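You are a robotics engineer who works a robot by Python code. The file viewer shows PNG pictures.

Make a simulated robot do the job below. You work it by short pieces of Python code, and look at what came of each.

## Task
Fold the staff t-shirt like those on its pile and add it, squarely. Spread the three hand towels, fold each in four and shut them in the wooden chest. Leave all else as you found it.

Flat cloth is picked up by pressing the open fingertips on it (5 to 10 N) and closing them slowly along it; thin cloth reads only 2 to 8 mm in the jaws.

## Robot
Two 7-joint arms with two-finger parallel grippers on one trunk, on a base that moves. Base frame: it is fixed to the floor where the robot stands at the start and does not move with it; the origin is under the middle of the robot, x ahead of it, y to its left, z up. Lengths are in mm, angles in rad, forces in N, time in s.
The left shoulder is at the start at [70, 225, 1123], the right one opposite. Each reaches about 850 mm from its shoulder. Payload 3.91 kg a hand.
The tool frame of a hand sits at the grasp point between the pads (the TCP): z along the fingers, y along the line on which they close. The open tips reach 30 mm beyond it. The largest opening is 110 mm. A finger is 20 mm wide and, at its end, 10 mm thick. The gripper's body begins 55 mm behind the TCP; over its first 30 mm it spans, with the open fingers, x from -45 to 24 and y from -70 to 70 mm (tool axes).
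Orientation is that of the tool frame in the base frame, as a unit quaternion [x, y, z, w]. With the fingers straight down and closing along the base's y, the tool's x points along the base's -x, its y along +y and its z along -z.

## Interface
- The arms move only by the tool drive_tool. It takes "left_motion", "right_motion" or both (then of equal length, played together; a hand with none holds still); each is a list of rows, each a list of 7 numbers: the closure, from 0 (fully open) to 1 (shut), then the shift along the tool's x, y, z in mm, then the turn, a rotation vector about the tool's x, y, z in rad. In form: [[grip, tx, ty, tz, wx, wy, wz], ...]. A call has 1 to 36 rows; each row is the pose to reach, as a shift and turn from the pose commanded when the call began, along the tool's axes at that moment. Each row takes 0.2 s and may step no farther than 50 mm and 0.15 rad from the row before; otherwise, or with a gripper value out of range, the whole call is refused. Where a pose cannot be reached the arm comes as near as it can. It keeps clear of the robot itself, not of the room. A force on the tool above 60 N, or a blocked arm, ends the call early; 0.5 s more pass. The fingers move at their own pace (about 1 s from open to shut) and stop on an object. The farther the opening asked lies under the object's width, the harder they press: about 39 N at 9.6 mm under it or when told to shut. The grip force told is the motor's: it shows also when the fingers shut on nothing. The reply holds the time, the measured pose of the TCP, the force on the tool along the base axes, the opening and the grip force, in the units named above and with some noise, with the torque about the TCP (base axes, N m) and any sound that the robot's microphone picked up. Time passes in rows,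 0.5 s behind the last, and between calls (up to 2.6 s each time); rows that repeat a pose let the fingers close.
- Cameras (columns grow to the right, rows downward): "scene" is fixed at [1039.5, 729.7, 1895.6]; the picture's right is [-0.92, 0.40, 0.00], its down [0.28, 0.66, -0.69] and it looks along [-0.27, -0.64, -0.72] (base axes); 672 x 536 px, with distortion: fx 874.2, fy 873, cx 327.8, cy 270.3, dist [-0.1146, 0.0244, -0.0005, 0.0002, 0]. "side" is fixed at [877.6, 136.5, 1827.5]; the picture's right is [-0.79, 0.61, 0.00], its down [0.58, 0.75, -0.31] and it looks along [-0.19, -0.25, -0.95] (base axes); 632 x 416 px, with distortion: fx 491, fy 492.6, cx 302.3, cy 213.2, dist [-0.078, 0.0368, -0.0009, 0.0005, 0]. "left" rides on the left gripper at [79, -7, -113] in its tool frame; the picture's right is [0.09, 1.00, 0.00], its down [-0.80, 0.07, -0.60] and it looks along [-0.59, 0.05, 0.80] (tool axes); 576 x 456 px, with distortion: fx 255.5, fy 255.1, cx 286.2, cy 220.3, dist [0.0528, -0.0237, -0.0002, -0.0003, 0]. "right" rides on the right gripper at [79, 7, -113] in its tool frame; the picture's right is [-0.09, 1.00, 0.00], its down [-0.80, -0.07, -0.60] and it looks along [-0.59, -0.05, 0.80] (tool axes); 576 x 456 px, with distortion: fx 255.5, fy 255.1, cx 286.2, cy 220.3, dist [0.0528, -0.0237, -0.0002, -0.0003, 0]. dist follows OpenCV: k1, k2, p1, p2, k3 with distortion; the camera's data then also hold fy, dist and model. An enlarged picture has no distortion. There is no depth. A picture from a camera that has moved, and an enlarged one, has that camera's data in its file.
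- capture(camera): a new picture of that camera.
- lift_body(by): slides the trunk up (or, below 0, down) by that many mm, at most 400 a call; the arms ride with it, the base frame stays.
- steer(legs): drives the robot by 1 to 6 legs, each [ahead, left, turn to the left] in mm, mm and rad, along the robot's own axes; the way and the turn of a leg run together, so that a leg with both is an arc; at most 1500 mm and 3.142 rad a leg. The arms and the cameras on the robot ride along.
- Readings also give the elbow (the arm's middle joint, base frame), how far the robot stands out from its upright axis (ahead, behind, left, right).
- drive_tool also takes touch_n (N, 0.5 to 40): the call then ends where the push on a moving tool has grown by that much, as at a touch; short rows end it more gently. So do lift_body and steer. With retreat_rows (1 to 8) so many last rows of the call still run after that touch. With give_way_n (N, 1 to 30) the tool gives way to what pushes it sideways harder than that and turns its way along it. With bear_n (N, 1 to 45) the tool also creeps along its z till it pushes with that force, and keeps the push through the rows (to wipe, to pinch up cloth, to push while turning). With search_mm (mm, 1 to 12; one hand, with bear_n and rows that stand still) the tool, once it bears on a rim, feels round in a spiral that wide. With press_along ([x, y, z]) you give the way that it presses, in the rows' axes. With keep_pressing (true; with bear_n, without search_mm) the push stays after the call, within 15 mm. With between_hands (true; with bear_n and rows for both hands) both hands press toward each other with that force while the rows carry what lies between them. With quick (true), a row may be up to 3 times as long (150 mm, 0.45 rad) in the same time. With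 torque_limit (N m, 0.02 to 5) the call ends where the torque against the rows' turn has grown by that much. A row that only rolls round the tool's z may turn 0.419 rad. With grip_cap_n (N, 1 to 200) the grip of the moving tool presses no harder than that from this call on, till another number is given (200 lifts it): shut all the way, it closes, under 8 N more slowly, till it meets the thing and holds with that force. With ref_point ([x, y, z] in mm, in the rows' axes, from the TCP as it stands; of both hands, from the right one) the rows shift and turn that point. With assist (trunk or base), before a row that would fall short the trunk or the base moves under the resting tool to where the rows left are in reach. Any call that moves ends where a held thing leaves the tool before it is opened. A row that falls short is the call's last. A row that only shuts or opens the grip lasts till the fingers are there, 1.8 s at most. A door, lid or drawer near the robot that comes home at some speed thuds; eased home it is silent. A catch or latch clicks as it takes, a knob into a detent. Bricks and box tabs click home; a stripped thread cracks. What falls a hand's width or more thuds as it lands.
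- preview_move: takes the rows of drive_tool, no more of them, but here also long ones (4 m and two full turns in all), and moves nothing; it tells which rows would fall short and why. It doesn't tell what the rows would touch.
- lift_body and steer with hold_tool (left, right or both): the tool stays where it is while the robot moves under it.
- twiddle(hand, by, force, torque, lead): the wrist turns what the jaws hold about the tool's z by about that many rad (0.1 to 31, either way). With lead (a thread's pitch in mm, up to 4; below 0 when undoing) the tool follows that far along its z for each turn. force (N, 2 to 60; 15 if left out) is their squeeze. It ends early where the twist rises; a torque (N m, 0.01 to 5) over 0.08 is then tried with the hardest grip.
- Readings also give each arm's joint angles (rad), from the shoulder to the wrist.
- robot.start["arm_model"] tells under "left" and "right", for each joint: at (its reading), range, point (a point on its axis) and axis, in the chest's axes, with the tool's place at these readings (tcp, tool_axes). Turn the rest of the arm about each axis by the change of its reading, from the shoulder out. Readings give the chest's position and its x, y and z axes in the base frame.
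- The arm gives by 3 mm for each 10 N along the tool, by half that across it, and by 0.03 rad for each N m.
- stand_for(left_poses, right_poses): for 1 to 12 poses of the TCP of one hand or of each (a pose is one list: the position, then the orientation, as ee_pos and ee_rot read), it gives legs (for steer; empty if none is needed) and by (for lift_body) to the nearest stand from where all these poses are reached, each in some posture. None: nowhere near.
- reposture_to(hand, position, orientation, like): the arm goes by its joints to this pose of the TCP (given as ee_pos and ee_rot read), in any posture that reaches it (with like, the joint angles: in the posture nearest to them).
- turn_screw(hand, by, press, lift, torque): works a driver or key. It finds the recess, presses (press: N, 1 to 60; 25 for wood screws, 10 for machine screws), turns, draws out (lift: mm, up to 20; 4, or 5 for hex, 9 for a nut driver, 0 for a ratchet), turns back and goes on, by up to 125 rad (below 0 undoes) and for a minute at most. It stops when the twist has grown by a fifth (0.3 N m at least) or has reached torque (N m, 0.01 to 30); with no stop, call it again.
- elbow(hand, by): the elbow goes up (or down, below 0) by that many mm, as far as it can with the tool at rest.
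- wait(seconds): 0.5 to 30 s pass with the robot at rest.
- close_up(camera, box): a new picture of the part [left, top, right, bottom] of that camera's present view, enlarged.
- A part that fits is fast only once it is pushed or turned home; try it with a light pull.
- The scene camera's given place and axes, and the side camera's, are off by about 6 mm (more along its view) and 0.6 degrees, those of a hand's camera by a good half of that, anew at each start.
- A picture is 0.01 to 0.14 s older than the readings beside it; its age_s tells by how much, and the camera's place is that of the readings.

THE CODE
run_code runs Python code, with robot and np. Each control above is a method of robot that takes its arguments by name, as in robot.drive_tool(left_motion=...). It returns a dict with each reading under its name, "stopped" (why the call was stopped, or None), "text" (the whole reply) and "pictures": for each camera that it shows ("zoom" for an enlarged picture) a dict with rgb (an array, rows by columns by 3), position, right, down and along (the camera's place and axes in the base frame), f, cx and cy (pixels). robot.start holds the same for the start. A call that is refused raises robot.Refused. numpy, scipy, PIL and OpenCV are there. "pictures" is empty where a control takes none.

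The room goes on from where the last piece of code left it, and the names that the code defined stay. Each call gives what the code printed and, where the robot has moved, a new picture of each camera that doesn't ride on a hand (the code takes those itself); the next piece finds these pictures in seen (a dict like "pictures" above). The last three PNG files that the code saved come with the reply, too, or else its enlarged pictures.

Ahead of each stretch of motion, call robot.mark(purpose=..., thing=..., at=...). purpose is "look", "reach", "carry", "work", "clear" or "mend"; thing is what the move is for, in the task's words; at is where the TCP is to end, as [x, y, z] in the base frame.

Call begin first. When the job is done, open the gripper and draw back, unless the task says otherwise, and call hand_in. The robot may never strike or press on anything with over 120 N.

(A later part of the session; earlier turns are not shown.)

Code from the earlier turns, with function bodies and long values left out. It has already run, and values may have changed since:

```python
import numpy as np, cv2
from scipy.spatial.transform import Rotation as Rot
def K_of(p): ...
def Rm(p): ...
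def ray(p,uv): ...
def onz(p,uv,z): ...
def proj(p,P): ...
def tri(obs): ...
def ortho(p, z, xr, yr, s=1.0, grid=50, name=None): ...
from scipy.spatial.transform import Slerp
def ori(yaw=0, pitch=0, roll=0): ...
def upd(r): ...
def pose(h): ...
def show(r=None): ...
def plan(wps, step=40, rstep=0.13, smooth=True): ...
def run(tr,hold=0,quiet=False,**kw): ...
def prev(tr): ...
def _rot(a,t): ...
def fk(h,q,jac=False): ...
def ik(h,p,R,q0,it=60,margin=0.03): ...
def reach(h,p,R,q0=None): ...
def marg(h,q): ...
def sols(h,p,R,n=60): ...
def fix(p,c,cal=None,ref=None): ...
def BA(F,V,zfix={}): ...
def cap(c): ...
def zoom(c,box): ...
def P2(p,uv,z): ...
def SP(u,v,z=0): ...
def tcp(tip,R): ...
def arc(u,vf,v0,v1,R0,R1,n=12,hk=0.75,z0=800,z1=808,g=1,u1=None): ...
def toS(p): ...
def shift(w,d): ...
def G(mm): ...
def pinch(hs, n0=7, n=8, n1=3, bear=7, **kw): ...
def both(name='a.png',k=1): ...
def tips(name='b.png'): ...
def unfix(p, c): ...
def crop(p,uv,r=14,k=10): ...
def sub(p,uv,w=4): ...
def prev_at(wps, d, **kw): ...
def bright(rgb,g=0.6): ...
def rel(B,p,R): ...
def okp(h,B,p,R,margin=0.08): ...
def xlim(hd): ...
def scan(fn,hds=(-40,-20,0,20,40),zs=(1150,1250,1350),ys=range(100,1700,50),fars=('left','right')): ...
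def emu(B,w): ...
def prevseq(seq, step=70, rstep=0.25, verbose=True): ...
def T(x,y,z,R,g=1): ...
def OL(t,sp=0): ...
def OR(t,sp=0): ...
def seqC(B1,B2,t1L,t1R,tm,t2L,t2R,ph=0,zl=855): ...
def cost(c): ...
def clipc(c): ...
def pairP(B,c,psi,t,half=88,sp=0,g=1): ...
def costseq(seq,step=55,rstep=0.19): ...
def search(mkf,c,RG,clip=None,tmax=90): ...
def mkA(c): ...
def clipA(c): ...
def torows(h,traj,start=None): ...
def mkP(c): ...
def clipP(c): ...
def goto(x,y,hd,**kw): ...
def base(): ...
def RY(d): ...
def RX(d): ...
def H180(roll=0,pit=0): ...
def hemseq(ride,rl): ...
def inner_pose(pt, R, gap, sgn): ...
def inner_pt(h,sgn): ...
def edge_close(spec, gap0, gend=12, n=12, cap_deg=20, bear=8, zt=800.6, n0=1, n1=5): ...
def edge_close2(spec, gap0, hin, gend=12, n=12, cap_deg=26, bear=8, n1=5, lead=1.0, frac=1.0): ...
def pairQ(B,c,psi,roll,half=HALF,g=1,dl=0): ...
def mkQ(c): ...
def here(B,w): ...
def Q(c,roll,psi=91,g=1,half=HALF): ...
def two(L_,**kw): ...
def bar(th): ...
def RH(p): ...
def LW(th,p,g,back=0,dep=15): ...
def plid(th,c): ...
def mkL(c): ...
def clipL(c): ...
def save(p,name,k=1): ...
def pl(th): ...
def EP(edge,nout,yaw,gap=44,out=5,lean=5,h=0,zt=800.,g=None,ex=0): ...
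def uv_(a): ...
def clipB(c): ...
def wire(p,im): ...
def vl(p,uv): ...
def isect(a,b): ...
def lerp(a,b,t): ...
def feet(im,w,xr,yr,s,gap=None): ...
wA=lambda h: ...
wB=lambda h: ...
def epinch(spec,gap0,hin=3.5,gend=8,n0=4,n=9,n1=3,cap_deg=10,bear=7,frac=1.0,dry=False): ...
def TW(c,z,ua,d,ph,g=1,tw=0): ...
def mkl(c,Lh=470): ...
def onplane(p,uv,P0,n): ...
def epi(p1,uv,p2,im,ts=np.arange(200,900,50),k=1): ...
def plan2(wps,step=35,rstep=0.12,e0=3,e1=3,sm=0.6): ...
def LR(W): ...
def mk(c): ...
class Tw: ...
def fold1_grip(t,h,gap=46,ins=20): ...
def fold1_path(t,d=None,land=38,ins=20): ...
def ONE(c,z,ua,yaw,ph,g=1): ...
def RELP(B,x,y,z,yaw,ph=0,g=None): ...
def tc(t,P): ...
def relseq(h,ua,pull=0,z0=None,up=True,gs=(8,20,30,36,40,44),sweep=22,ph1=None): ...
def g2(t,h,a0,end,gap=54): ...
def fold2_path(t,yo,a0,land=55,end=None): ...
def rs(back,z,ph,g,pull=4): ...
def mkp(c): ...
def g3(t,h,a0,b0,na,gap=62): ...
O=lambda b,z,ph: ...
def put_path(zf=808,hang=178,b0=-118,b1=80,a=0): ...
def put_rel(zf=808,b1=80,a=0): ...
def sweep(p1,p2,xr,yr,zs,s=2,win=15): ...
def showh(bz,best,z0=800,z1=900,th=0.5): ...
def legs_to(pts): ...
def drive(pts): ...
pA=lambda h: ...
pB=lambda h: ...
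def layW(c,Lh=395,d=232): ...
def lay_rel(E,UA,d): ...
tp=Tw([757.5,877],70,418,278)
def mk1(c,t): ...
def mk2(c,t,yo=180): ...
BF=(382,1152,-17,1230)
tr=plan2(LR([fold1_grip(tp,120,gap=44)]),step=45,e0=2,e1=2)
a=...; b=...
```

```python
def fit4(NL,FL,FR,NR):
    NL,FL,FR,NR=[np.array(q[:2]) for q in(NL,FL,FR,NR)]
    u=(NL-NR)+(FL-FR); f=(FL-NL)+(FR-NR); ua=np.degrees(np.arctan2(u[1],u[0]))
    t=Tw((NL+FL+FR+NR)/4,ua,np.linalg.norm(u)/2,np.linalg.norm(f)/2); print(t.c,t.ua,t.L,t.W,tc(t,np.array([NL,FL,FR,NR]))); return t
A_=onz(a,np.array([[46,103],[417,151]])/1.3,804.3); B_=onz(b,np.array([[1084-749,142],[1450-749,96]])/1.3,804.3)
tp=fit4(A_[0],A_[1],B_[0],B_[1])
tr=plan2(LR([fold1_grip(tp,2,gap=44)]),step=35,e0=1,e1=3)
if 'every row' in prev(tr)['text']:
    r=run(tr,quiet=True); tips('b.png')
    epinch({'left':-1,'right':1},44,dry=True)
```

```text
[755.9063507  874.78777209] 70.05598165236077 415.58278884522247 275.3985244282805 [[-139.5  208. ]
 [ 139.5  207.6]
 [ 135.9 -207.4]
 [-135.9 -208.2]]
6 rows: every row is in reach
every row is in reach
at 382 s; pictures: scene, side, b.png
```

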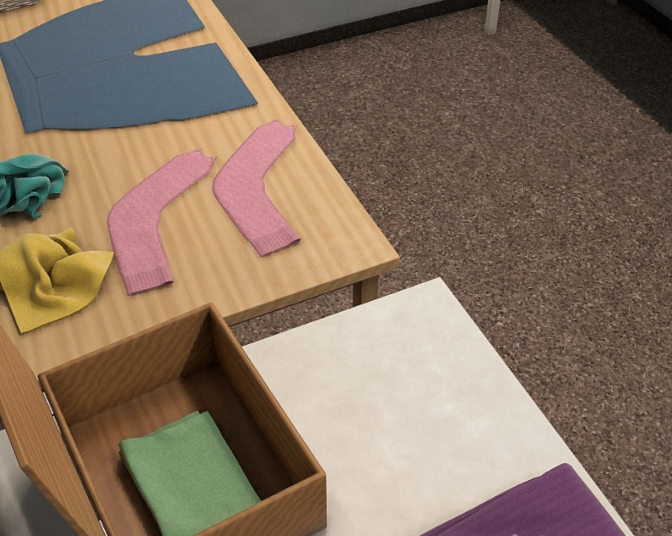

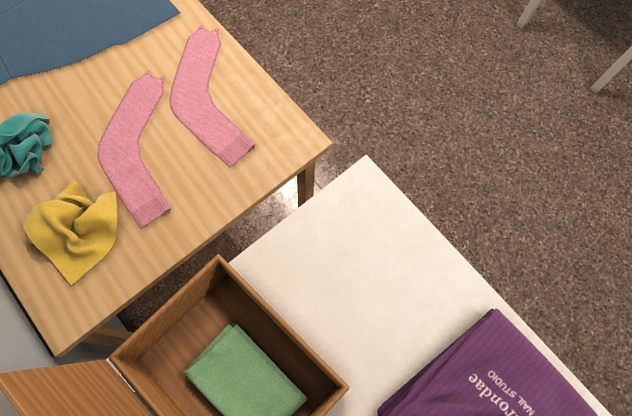

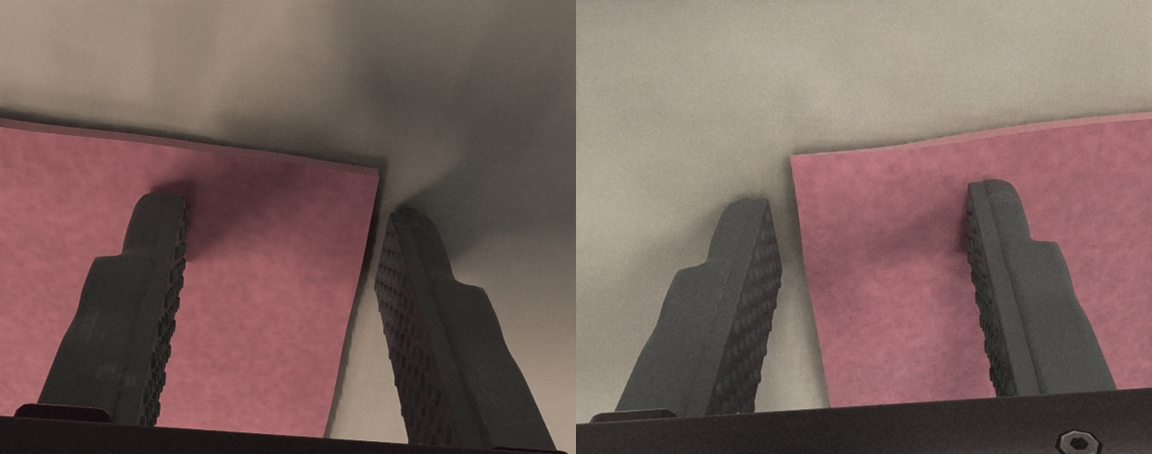

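```python
robot.mark(purpose='work',thing='pink hand towel',at=[float(v) for v in fold1_path(tp)[-1][1][0]])
r=epinch({'left':-1,'right':1},44,n0=3,n=8,n1=4); tips('c.png')
if min(r['left_opening'],r['right_opening'])>2.5 and max(r['left_opening'],r['right_opening'])<7:
    pL,RL=pose('left'); pR,RR=pose('right'); d=np.linalg.norm((pL-pR)[:2]); print(d)
    tr=plan2(LR(fold1_path(tp,d=d,land=41)),step=26,e0=2,e1=3)
    if 'every row' in prev(tr)['text']:
        r=run(tr); a,b=both('a.png',1.3); tips('b.png')
```

```text
t 386.9 stopped None base [382.1, 1144.8, -0.305] chestz 1231.4
  left [922.4, 1014.7, 831.6] z [-0.16  0.06 -0.99] y [ 0.93 -0.33 -0.17] F [0.5, -1.0, 7.1] open 4.8 gf 38.6 q [ 1.54 -0.09 -2.22  0.8  -1.16  0.55  0.92] el [787.0, 1212.1, 1211.0]
  right [795.3, 660.5, 832.1] z [-0.15  0.06 -0.99] y [-0.93  0.34  0.16] F [5.8, -3.1, 5.3] open 7.8 gf 5.4 q [ 1.61  0.63 -2.21  1.09 -1.17  0.38  0.53] el [574.0, 681.0, 1229.0]
  > left joints allow a turn about the tool's z of: [4.189, -2.443]
  > right joints allow a turn about the tool's z of: [2.618, -3.665]
at 387 s; pictures: scene, side, c.png
```

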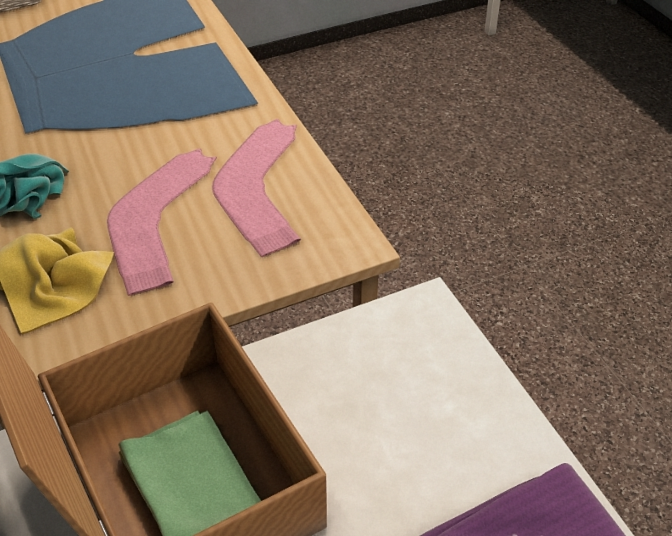

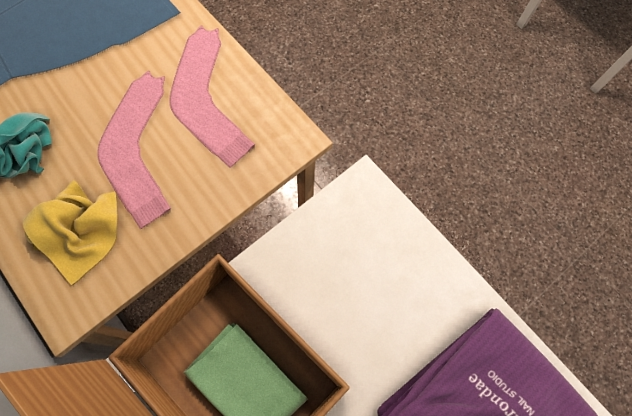

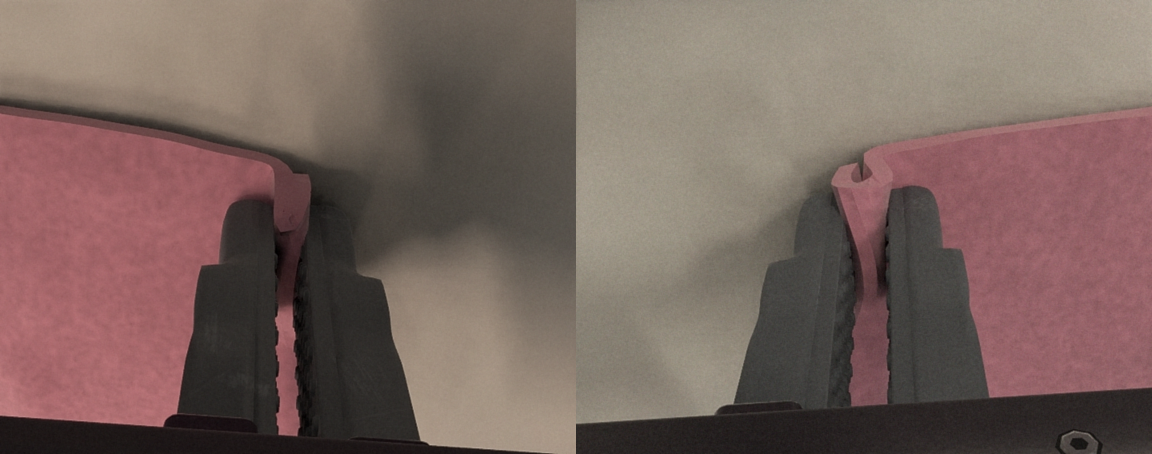

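```python
pL,RL=pose('left'); pR,RR=pose('right'); d=np.linalg.norm((pL-pR)[:2]); print(d)
tr=plan2(LR(fold1_path(tp,d=d-1,land=41)),step=26,e0=2,e1=3)
if 'every row' in prev(tr)['text']:
    r=run(tr); a,b=both('a.png',1.3); tips('b.png')
```

```text
376.3137653607692
15 rows: every row is in reach
t 390.9 stopped None base [382.1, 1144.8, -0.305] chestz 1229.6
  left [716.0, 1090.4, 845.5] z [ 0.41 -0.15 -0.9 ] y [ 0.85 -0.31  0.43] F [0.6, -1.4, -0.1] open 4.1 gf 38.8 q [ 1.63  0.14 -2.18  2.17 -1.2  -0.7   1.96] el [810.0, 1278.0, 1237.0]
  right [585.2, 735.7, 845.9] z [ 0.4  -0.15 -0.9 ] y [-0.85  0.31 -0.43] F [1.9, -0.1, -2.6] open 4.1 gf 35.6 q [ 1.41  1.79 -2.16  2.38 -0.48 -0.64  0.2 ] el [247.0, 645.0, 1226.0]
  > left joints allow a turn about the tool's z of: [2.967, -1.047]
  > right joints allow a turn about the tool's z of: [2.793, -3.142]
at 391 s; pictures: scene, side, a.png, b.png
```

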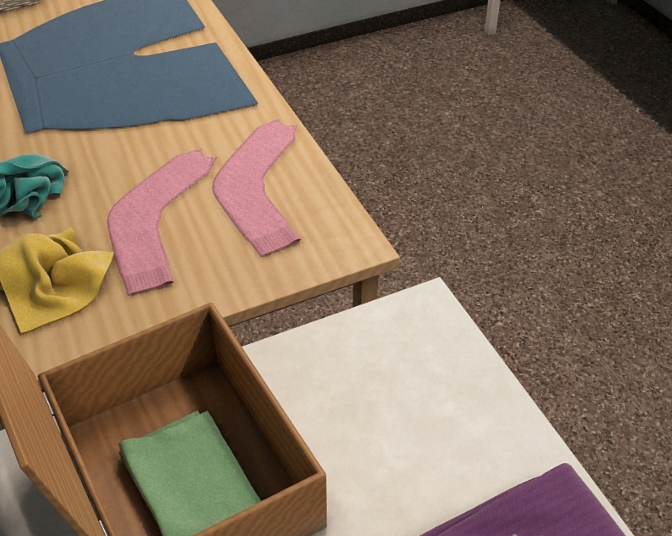

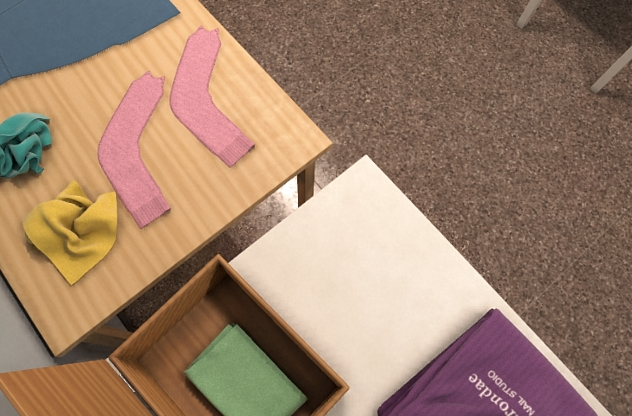

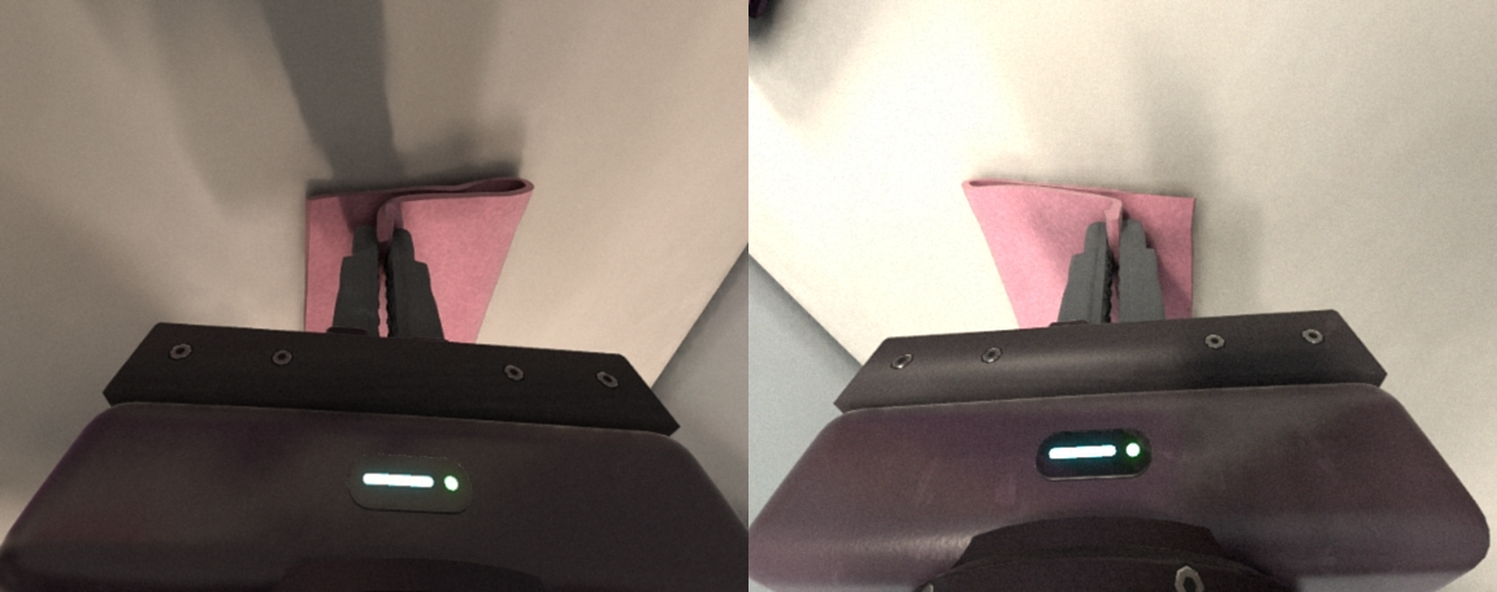

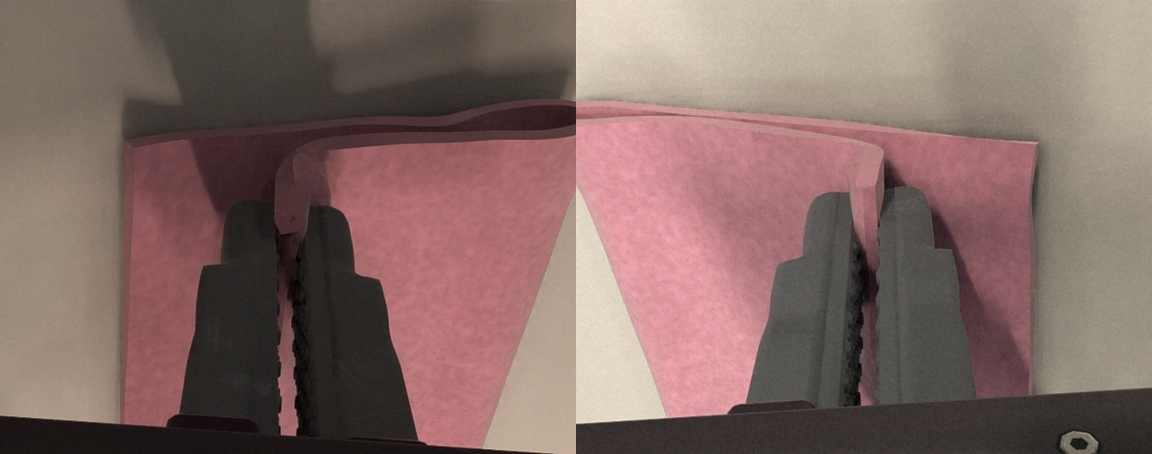

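```python
print('left fold',tc(tp,onz(a,np.array([534,186])/1.3,808)),'near',tc(tp,onz(a,np.array([307,200])/1.3,804)))
print('right fold',tc(tp,onz(b,np.array([962-749,183])/1.3,807)),'near',tc(tp,onz(b,np.array([1194-749,199])/1.3,804)))
for h in('left','right'):
    p,R=pose(h); print(tc(tp,p+R.apply([0,0,30])),(p+R.apply([0,0,30]))[2])
```

```text
left fold [[  8.9 206.1]] near [[-128.6  208.9]]
right fold [[   9.7 -205.6]] near [[-133.1 -208.7]]
[[-98.1 189. ]] 818.4326551056032
[[-100.1 -189. ]] 818.8177473249333
at 391 s; pictures: none, as the robot has not moved
```

```python
tr={'left':relseq('left',tp.fa,0,818)[1:],'right':relseq('right',tp.fa,6,818)[1:]}
if 'every row' in prev(tr)['text']:
    r=run(tr); a,b=both('a.png',1.3)
    za_=zoom('left',[190,50,430,240]); zb_=zoom('right',[146,50,386,240]); save(np.hstack([za_['rgb'],zb_['rgb']]),'b.png',1.3)
```

```text
8 rows: right hand would fall short: row 8 (row 8: joint 5 at its end (1 is at the shoulder); short by 23.0 mm and 0.07 rad; another posture of the arm reaches the last pose; with assist the robot looks for a place from which the rows are in reach)
at 391 s; pictures: scene, side
```

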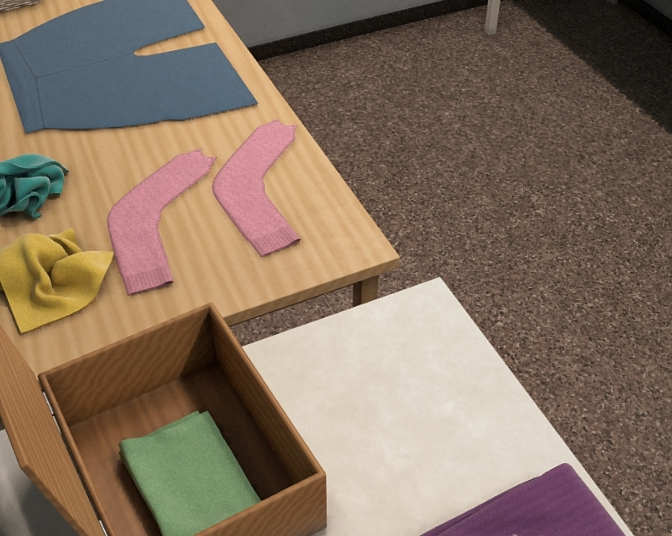

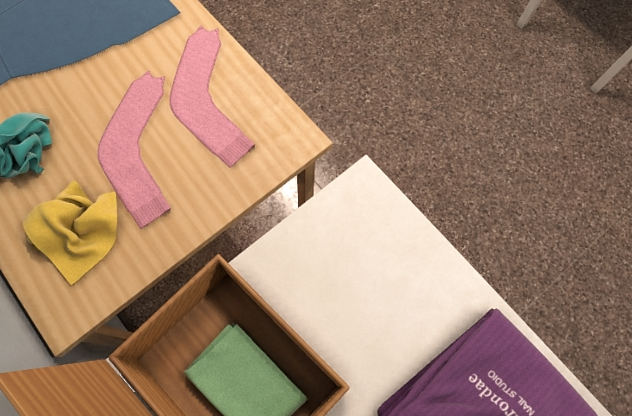

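```python
tr={h:t[:-1] for h,t in tr.items()}
if 'every row' in prev(tr)['text']:
    r=run(tr); a,b=both('a.png',1.3)
    za_=zoom('left',[190,50,460,260]); zb_=zoom('right',[116,50,386,260]); save(np.hstack([za_['rgb'],zb_['rgb']]),'b.png',1.3)
```

```text
7 rows: every row is in reach
t 394.1 stopped None base [382.1, 1144.9, -0.305] chestz 1229.0
  left [714.0, 1091.4, 952.1] z [ 0.15 -0.06 -0.99] y [ 0.93 -0.34  0.16] F [0.1, -0.8, -0.1] open 43.9 gf 0.1 q [ 1.9   0.35 -1.92  2.26 -1.24 -0.06  1.83] el [804.0, 1341.0, 1317.0]
  right [578.1, 738.5, 952.0] z [ 0.15 -0.05 -0.99] y [-0.93  0.34 -0.15] F [0.8, -2.0, -1.9] open 43.9 gf 0.1 q [ 1.55  1.68 -1.61  2.46 -1.42 -0.16  0.81] el [280.0, 630.0, 1229.0]
  > left joints allow a turn about the tool's z of: [5.061, -1.222]
  > right joints allow a turn about the tool's z of: [2.094, -3.665]
at 394 s; pictures: scene, side, a.png, b.png
```

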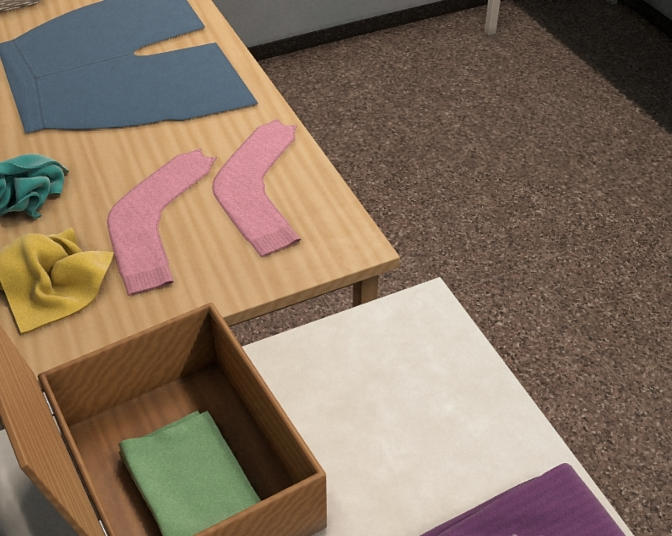

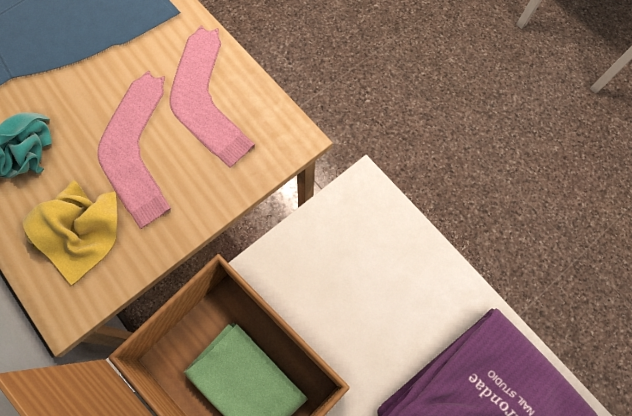

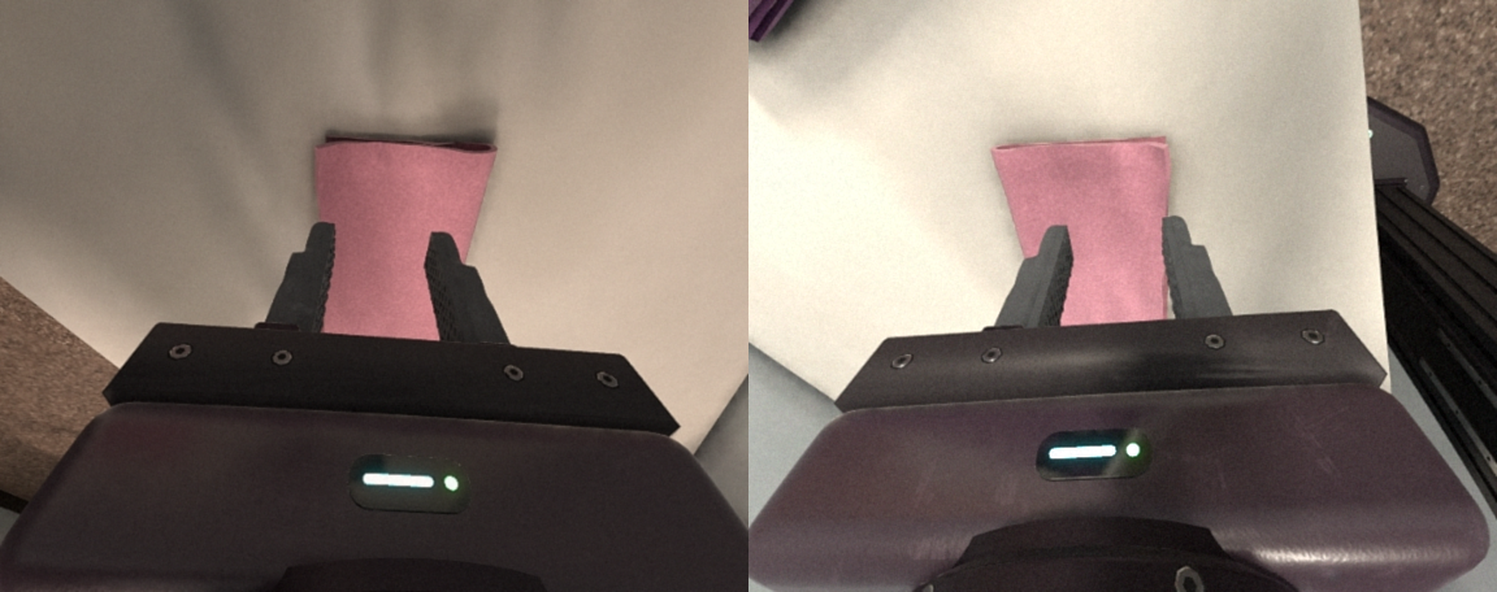

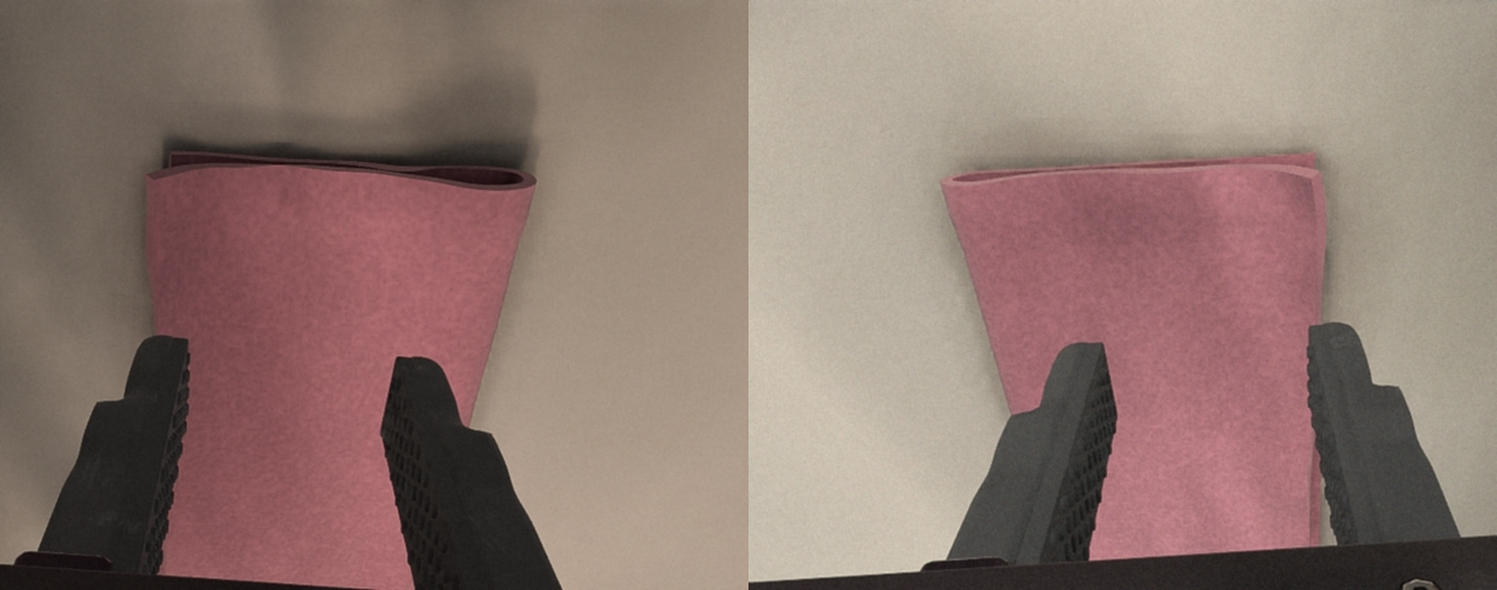

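```python
print(tc(tp,onz(za_,np.array([[147,177],[535,183],[170,152]])/1.3,808)),tc(tp,onz(zb_,np.array([[1322-749,175],[942-749,182]])/1.3,808)))
B=base(); a0=-63
PL=RELP(B,300,390,1050,-25,0,G(44))
pR,RR=pose('right'); pL,RL=pose('left')
h1=g2(tp,100,a0,206)
tr=plan2({'right':[(lerp(pR,h1[0],0.5)+np.r_[tp.f*25,10],ori(tp.fa+135),G(50)),h1],'left':[(lerp(pL,PL[0],0.75),ori(tp.fa-45),G(44)),PL]},step=42,rstep=0.135,e0=2,e1=2)
robot.mark(purpose='reach',thing='pink hand towel',at=[float(v) for v in g2(tp,0,a0,206)[0]])
if 'every row' in prev(tr)['text']:
    r=run(tr); a,b=both('a.png',1.3)
    xr=(650,880); yr=(960,1170)
    save(np.hstack([feet(ortho(p_,809,xr,yr,3,25),g2(tp,0,a0,206),xr,yr,3) for p_ in(za_,zoom('right',[170,40,410,230]))]),'b.png')
```

```text
[[-136.5  203.5]
 [   2.2  208. ]
 [-128.9  211.7]] [[-136.3 -202.5]
 [   1.6 -206.2]]
15 rows: left hand would fall short: row 8, 9, 10, 11, 12, 13, 14, 15 (row 8: joint 3, 4, 5 at its end (1 is at the shoulder); short by 15.0 mm and 0.052 rad; another posture of the arm reaches the last pose; with assist the robot looks for a place from which the rows are in reach)
at 394 s; pictures: scene, side
```

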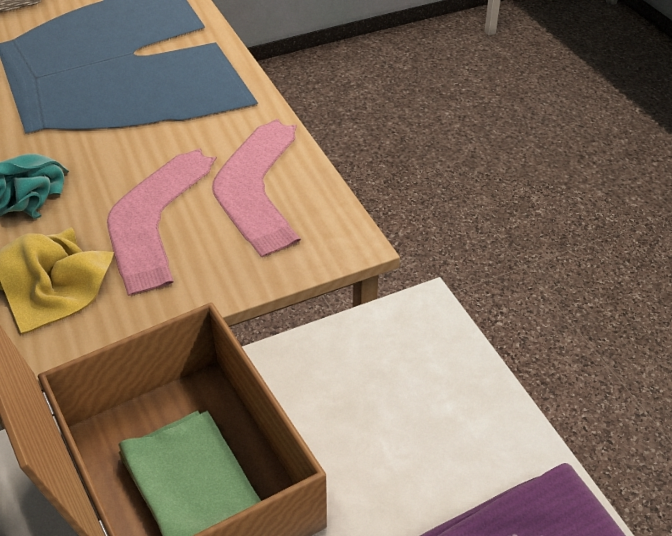

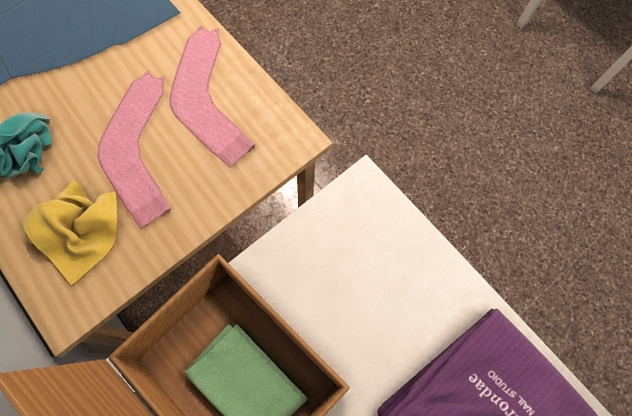

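```python
def PLk(B,x=390,y=450,z=1020,roll=22,yaw=-90):
    P=np.array(B[:2])+Rot.from_euler('z',B[2],degrees=True).apply([x,y,0])[:2]
    R=Rot.from_euler('z',B[2],degrees=True)*RX(roll)*ori(yaw,0); return (tcp(np.r_[P,z],R),R,G(44))
PL=PLk(B)
tr=plan2({'right':[(lerp(pR,h1[0],0.5)+np.r_[tp.f*25,10],ori(tp.fa+135),G(50)),h1],'left':[(lerp(pL,PL[0],0.75)+np.r_[tp.f*30,0],Slerp([0,1],Rot.concatenate([RL,PL[1]]))(0.75),G(44)),PL]},step=42,rstep=0.135,e0=2,e1=2)
if 'every row' in prev(tr)['text']:
    r=run(tr); a,b=both('a.png',1.3)
    xr=(650,880); yr=(960,1170)
    save(np.hstack([feet(ortho(p_,809,xr,yr,3,25),g2(tp,0,a0,206),xr,yr,3) for p_ in(za_,zoom('right',[170,40,410,230]))]),'b.png')
```

```text
16 rows: left hand would fall short: row 11, 12, 13, 14, 15, 16 (row 11: joint 3, 5 at its end (1 is at the shoulder); short by 4.0 mm and 0.0 rad; another posture of the arm reaches the last pose; with assist the robot looks for a place from which the rows are in reach)
at 394 s; pictures: scene, side
```

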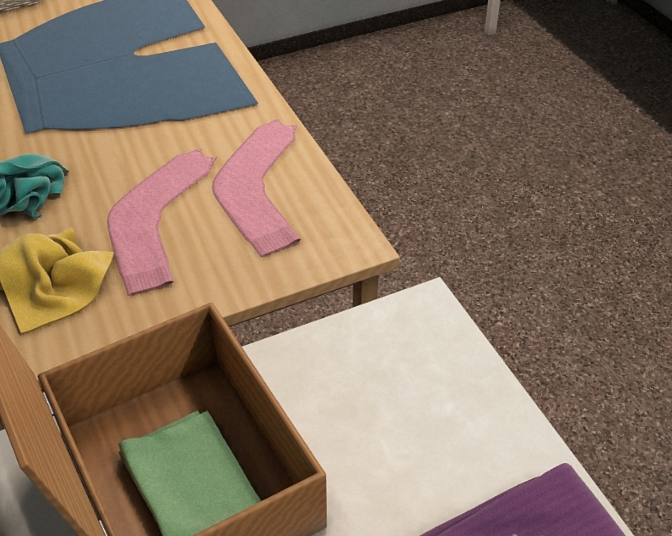

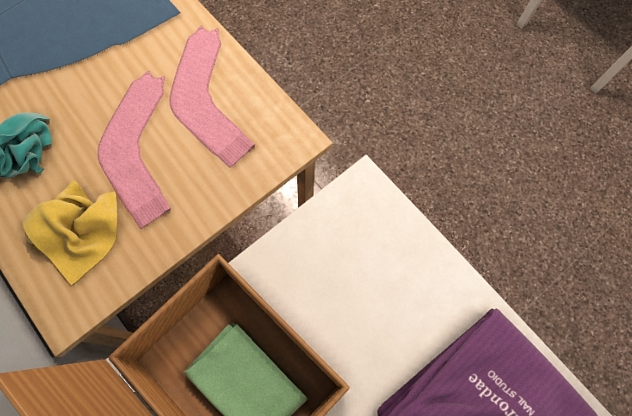

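```python
def campic(h,w):
    c=cap(h); p0,R0=pose(h); D=w[1]*R0.inv(); q=dict(c)
    q['position']=D.apply(np.array(c['position'])-p0)+w[0]
    for k in('right','down','along'): q[k]=D.apply(np.array(c[k]))
    return q
GP=np.array([[755,1420,805],[725,1590,820],[810,1635,830],[930,1590,810],[955,1540,830],[910,1465,810]])
best=None
for x,y,z,roll,yaw in[(420,470,1000,22,-90),(440,480,1000,20,-90),(430,500,990,15,-90),(400,500,980,20,-90),(460,480,1010,25,-90),(400,450,980,15,-50),(380,430,980,10,-30)]:
    PL=PLk(B,x,y,z,roll,yaw)
    tr=plan2({'right':[(lerp(pR,h1[0],0.5)+np.r_[tp.f*25,10],ori(tp.fa+135),G(50)),h1],'left':[(lerp(pL,PL[0],0.75)+np.r_[tp.f*30,0],Slerp([0,1],Rot.concatenate([RL,PL[1]]))(0.75),G(44)),PL]},step=42,rstep=0.135,e0=2,e1=2)
    ok='every row' in robot.preview_move(**{h+'_motion':torows(h,t) for h,t in tr.items()})['text']
    print(x,y,z,roll,yaw,ok,proj(campic('left',PL),GP).round().astype(int).tolist())
```

```text
420 470 1000 22 -90 False [[178, 232], [102, 108], [154, 47], [269, 73], [299, 109], [277, 178]]
440 480 1000 20 -90 False [[164, 233], [84, 110], [133, 48], [253, 74], [282, 111], [262, 179]]
430 500 990 15 -90 False [[172, 235], [85, 114], [134, 49], [260, 75], [290, 116], [269, 184]]
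400 500 980 20 -90 False [[188, 253], [110, 130], [164, 67], [284, 92], [315, 131], [290, 199]]
460 480 1010 25 -90 False [[150, 243], [76, 124], [126, 67], [238, 92], [265, 125], [247, 190]]
400 450 980 15 -50 False [[129, 118], [138, -104], [260, -103], [342, 44], [343, 102], [276, 144]]
380 430 980 10 -30 False [[166, 57], [268, -158], [383, -97], [394, 72], [376, 125], [301, 140]]
at 394 s; pictures: scene, side
```

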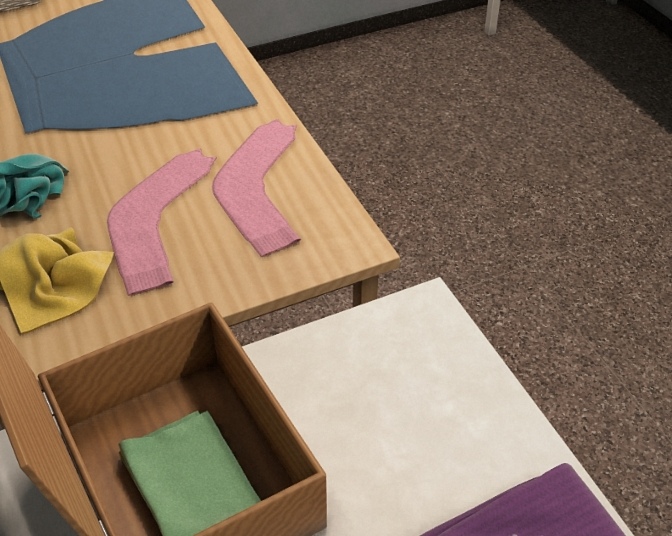

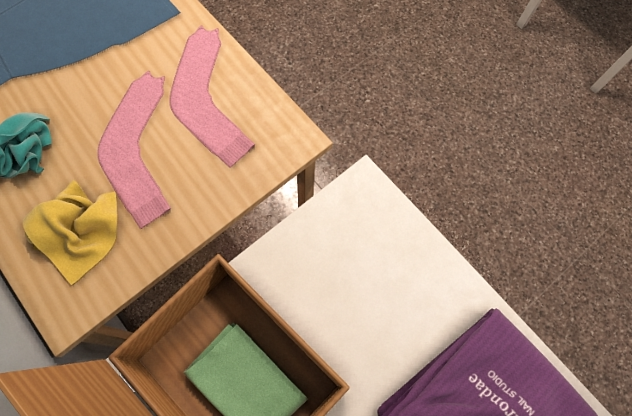

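```python
def PLk(B,x=390,y=450,z=1020,roll=22,yaw=-90,ph=0):
    P=np.array(B[:2])+Rot.from_euler('z',B[2],degrees=True).apply([x,y,0])[:2]
    R=Rot.from_euler('z',B[2],degrees=True)*RX(roll)*RY(-ph)*ori(yaw,0); return (tcp(np.r_[P,z],R),R,G(44))
def mktr(PL): return plan2({'right':[(lerp(pR,h1[0],0.5)+np.r_[tp.f*25,10],ori(tp.fa+135),G(50)),h1],'left':[(lerp(pL,PL[0],0.75)+np.r_[tp.f*30,0],Slerp([0,1],Rot.concatenate([RL,PL[1]]))(0.75),G(44)),PL]},step=42,rstep=0.135,e0=2,e1=2)
for x,y,z,roll,yaw,ph in[(430,390,1010,0,-90,0),(440,460,1000,22,-90,15),(440,460,1000,25,-90,25),(420,440,1000,28,-90,20),(450,430,1000,30,-90,15),(400,470,1000,25,-90,25)]:
    PL=PLk(B,x,y,z,roll,yaw,ph); tr=mktr(PL)
    t=robot.preview_move(**{h+'_motion':torows(h,t) for h,t in tr.items()})['text']
    print(x,y,z,roll,yaw,ph,t[:130],proj(campic('left',PL),GP).round().astype(int).tolist())
```

```text
430 390 1010 0 -90 0 every row is in reach [[168, 113], [41, -71], [-10000, -10000], [266, -149], [309, -83], [277, 39]]
440 460 1000 22 -90 15 left hand would fall short: row 15, 16 (row 15: joint 3, 5 at its end (1 is at the shoulder); short by 10.0 mm and 0.017 rad; anot [[120, 245], [-7, 108], [54, 29], [202, 58], [240, 95], [227, 171]]
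440 460 1000 25 -90 25 left hand would fall short: row 15, 16 (row 15: joint 3, 5 at its end (1 is at the shoulder); short by 14.0 mm and 0.017 rad; anot [[91, 275], [-73, 136], [-4, 43], [166, 68], [211, 104], [203, 182]]
420 440 1000 28 -90 20 left hand would fall short: row 13, 14, 15, 16 (row 13: joint 3, 5 at its end (1 is at the shoulder); short by 5.0 mm and 0.0 rad; [[123, 254], [-10, 114], [58, 35], [202, 63], [242, 96], [230, 171]]
450 430 1000 30 -90 15 every row is in reach [[107, 246], [-12, 105], [53, 32], [193, 61], [230, 93], [218, 168]]
400 470 1000 25 -90 25 left hand would fall short: row 11, 12, 13, 14, 15, 16 (row 11: joint 3, 5 at its end (1 is at the shoulder); short by 12.0 mm and [[134, 274], [-10, 144], [58, 58], [205, 80], [247, 114], [236, 186]]
at 394 s; pictures: scene, side
```

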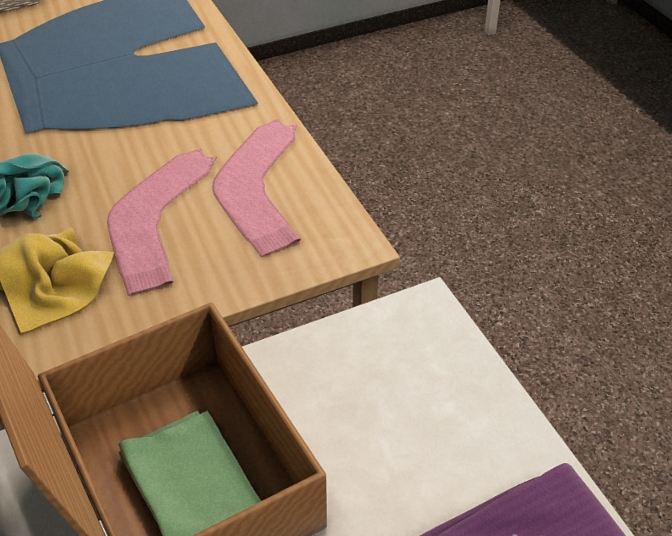

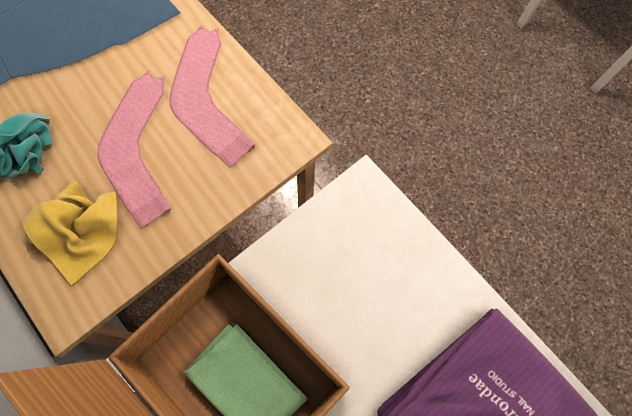

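```python
PL=PLk(B,450,420,1000,28,-90,6); tr=mktr(PL)
if 'every row' in prev(tr)['text']:
    r=run(tr); a,b=both('a.png',1.3)
    xr=(650,880); yr=(960,1170)
    save(np.hstack([feet(ortho(p_,809,xr,yr,3,25),g2(tp,0,a0,206),xr,yr,3) for p_ in(za_,zoom('right',[170,40,410,230]))]),'b.png')
```

```text
15 rows: every row is in reach
t 398.2 stopped None base [382.1, 1144.8, -0.305] chestz 1229.8
  left [927.8, 1400.3, 1029.5] z [ 0.24  0.42 -0.87] y [ 0.93 -0.35  0.09] F [-1.9, 0.3, 2.4] open 43.9 gf 0.0 q [ 2.42  0.89 -2.54  2.   -1.47 -0.05  0.86] el [720.0, 1516.0, 1368.0]
  right [759.4, 1071.3, 931.4] z [-0.04 -0.1  -0.99] y [-0.34 -0.93  0.11] F [0.4, -1.0, -1.5] open 53.0 gf 0.0 q [ 1.87 -0.03 -1.98  1.73 -1.23  0.25  0.2 ] el [666.0, 853.0, 1311.0]
  > left joints allow a turn about the tool's z of: [3.84, -2.094]
  > right joints allow a turn about the tool's z of: [2.793, -3.142]
at 398 s; pictures: scene, side, a.png, b.png
```

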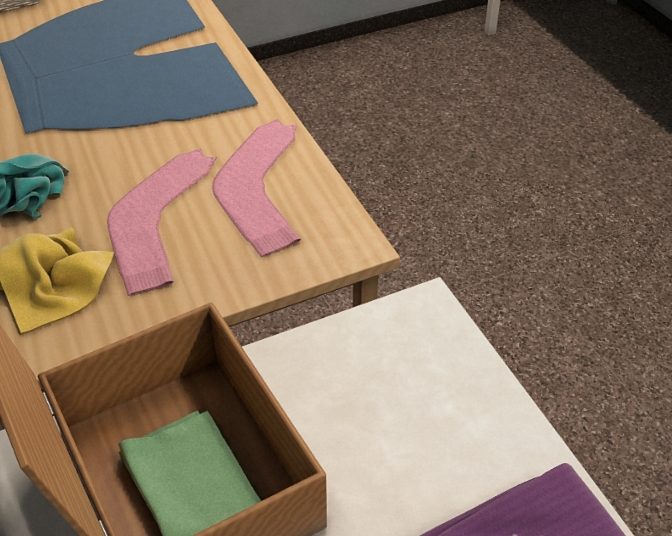

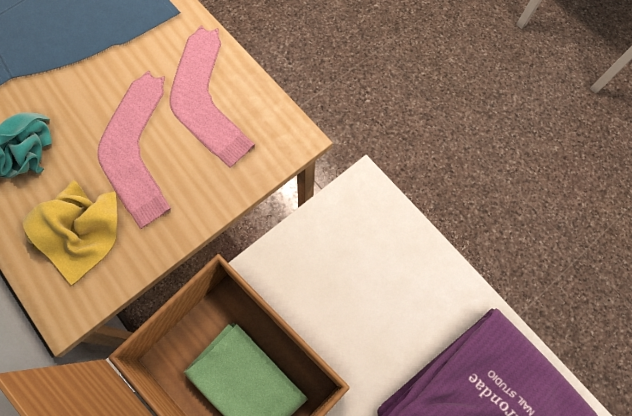

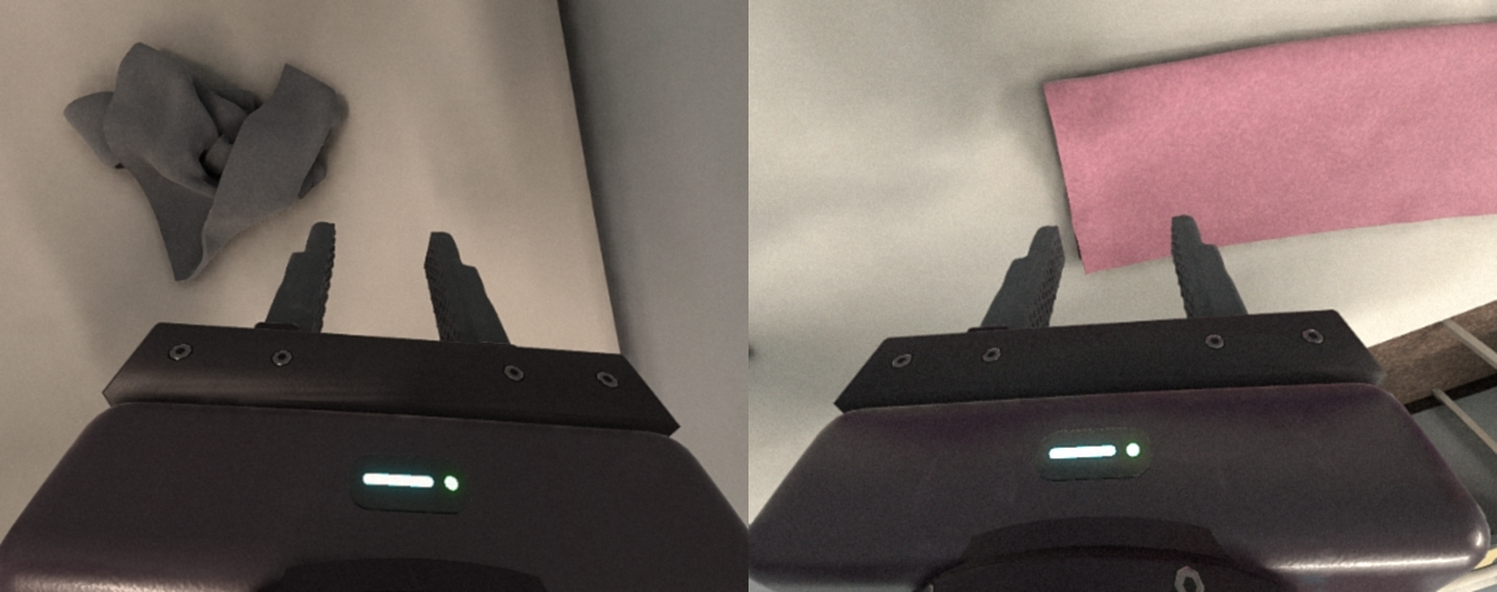

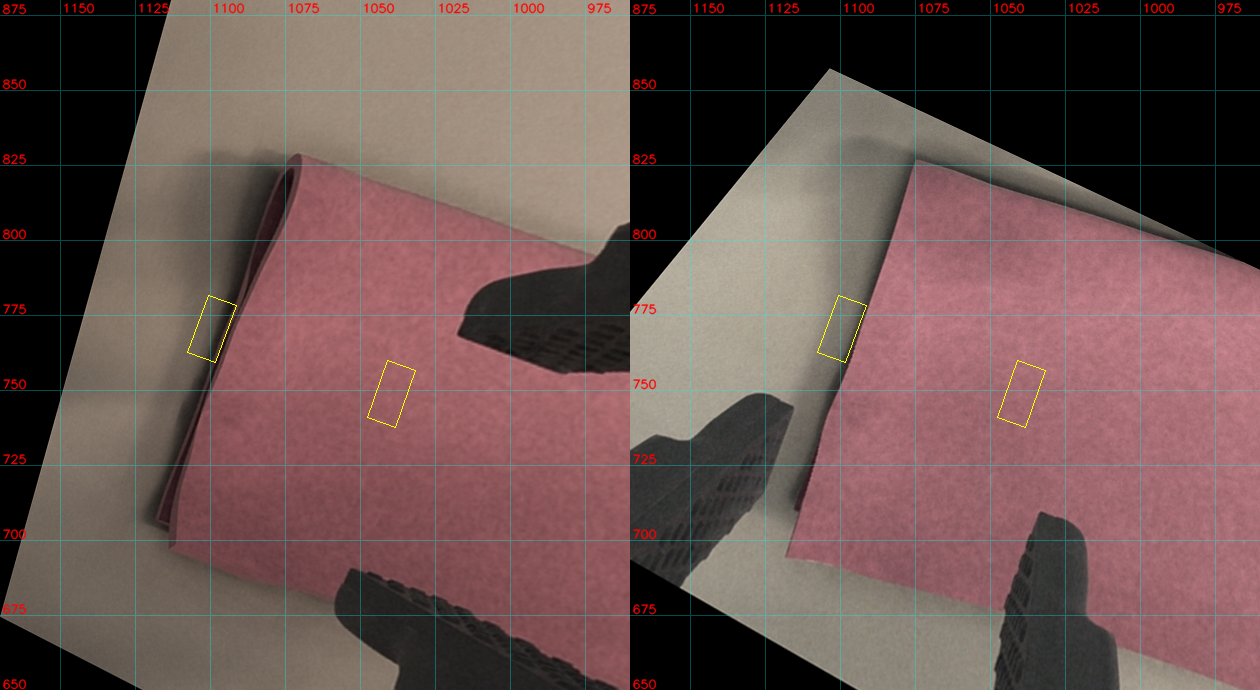

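```python
gq1=zoom('left',[40,20,290,230]); 
tr=plan2({'right':[g2(tp,3,a0,209.5)]},step=35,e0=1,e1=3)
def fold2_path(t,yo,a0,land=55,end=None,da=0):
    l=t.L/2; end=-l if end is None else end
    return [ONE(t.pt(a0+da*k,b),800+z,t.ua,t.fa+yo,ph) for b,z,ph,k in((l-58,30,-13,0),(l*0.42,112,-2,0.2),(-5,148,12,0.5),(-l*0.45,108,23,0.8),(end+land+12,48,27,1),(end+land,30,27,1))]
if 'every row' in prev(tr)['text']:
    r=run(tr,quiet=True)
    epinch({'right':1},54,hin=6,gend=14,cap_deg=15,dry=True)
    robot.mark(purpose='work',thing='pink hand towel',at=[float(v) for v in fold2_path(tp,180,a0)[-1][0]])
    r=epinch({'right':1},54,hin=6,gend=14,cap_deg=15,n0=3,n=9,n1=3,bear=8)
    save(zoom('right',[150,60,410,266]),'a.png',1.5); save(bright(gq1['rgb'],0.6),'b.png',2)
```

```text
5 rows: every row is in reach
every row is in reach
t 403.2 stopped None base [382.1, 1144.8, -0.305] chestz 1229.9
  left [927.7, 1401.0, 1029.3] z [ 0.24  0.42 -0.87] y [ 0.93 -0.35  0.09] F [-1.3, -1.5, 0.4] open 43.9 gf 0.1 q [ 2.42  0.89 -2.53  2.   -1.47 -0.05  0.85] el [721.0, 1515.0, 1368.0]
  right [756.4, 1062.4, 833.4] z [-0.09 -0.24 -0.97] y [-0.33 -0.91  0.26] F [-0.7, -0.8, 8.6] open 8.2 gf 30.9 q [ 1.67 -0.21 -2.16  1.48 -1.23  0.18  0.14] el [683.0, 903.0, 1247.0]
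  > right joints allow a turn about the tool's z of: [2.967, -1.571]
at 403 s; pictures: scene, side, a.png, b.png
```

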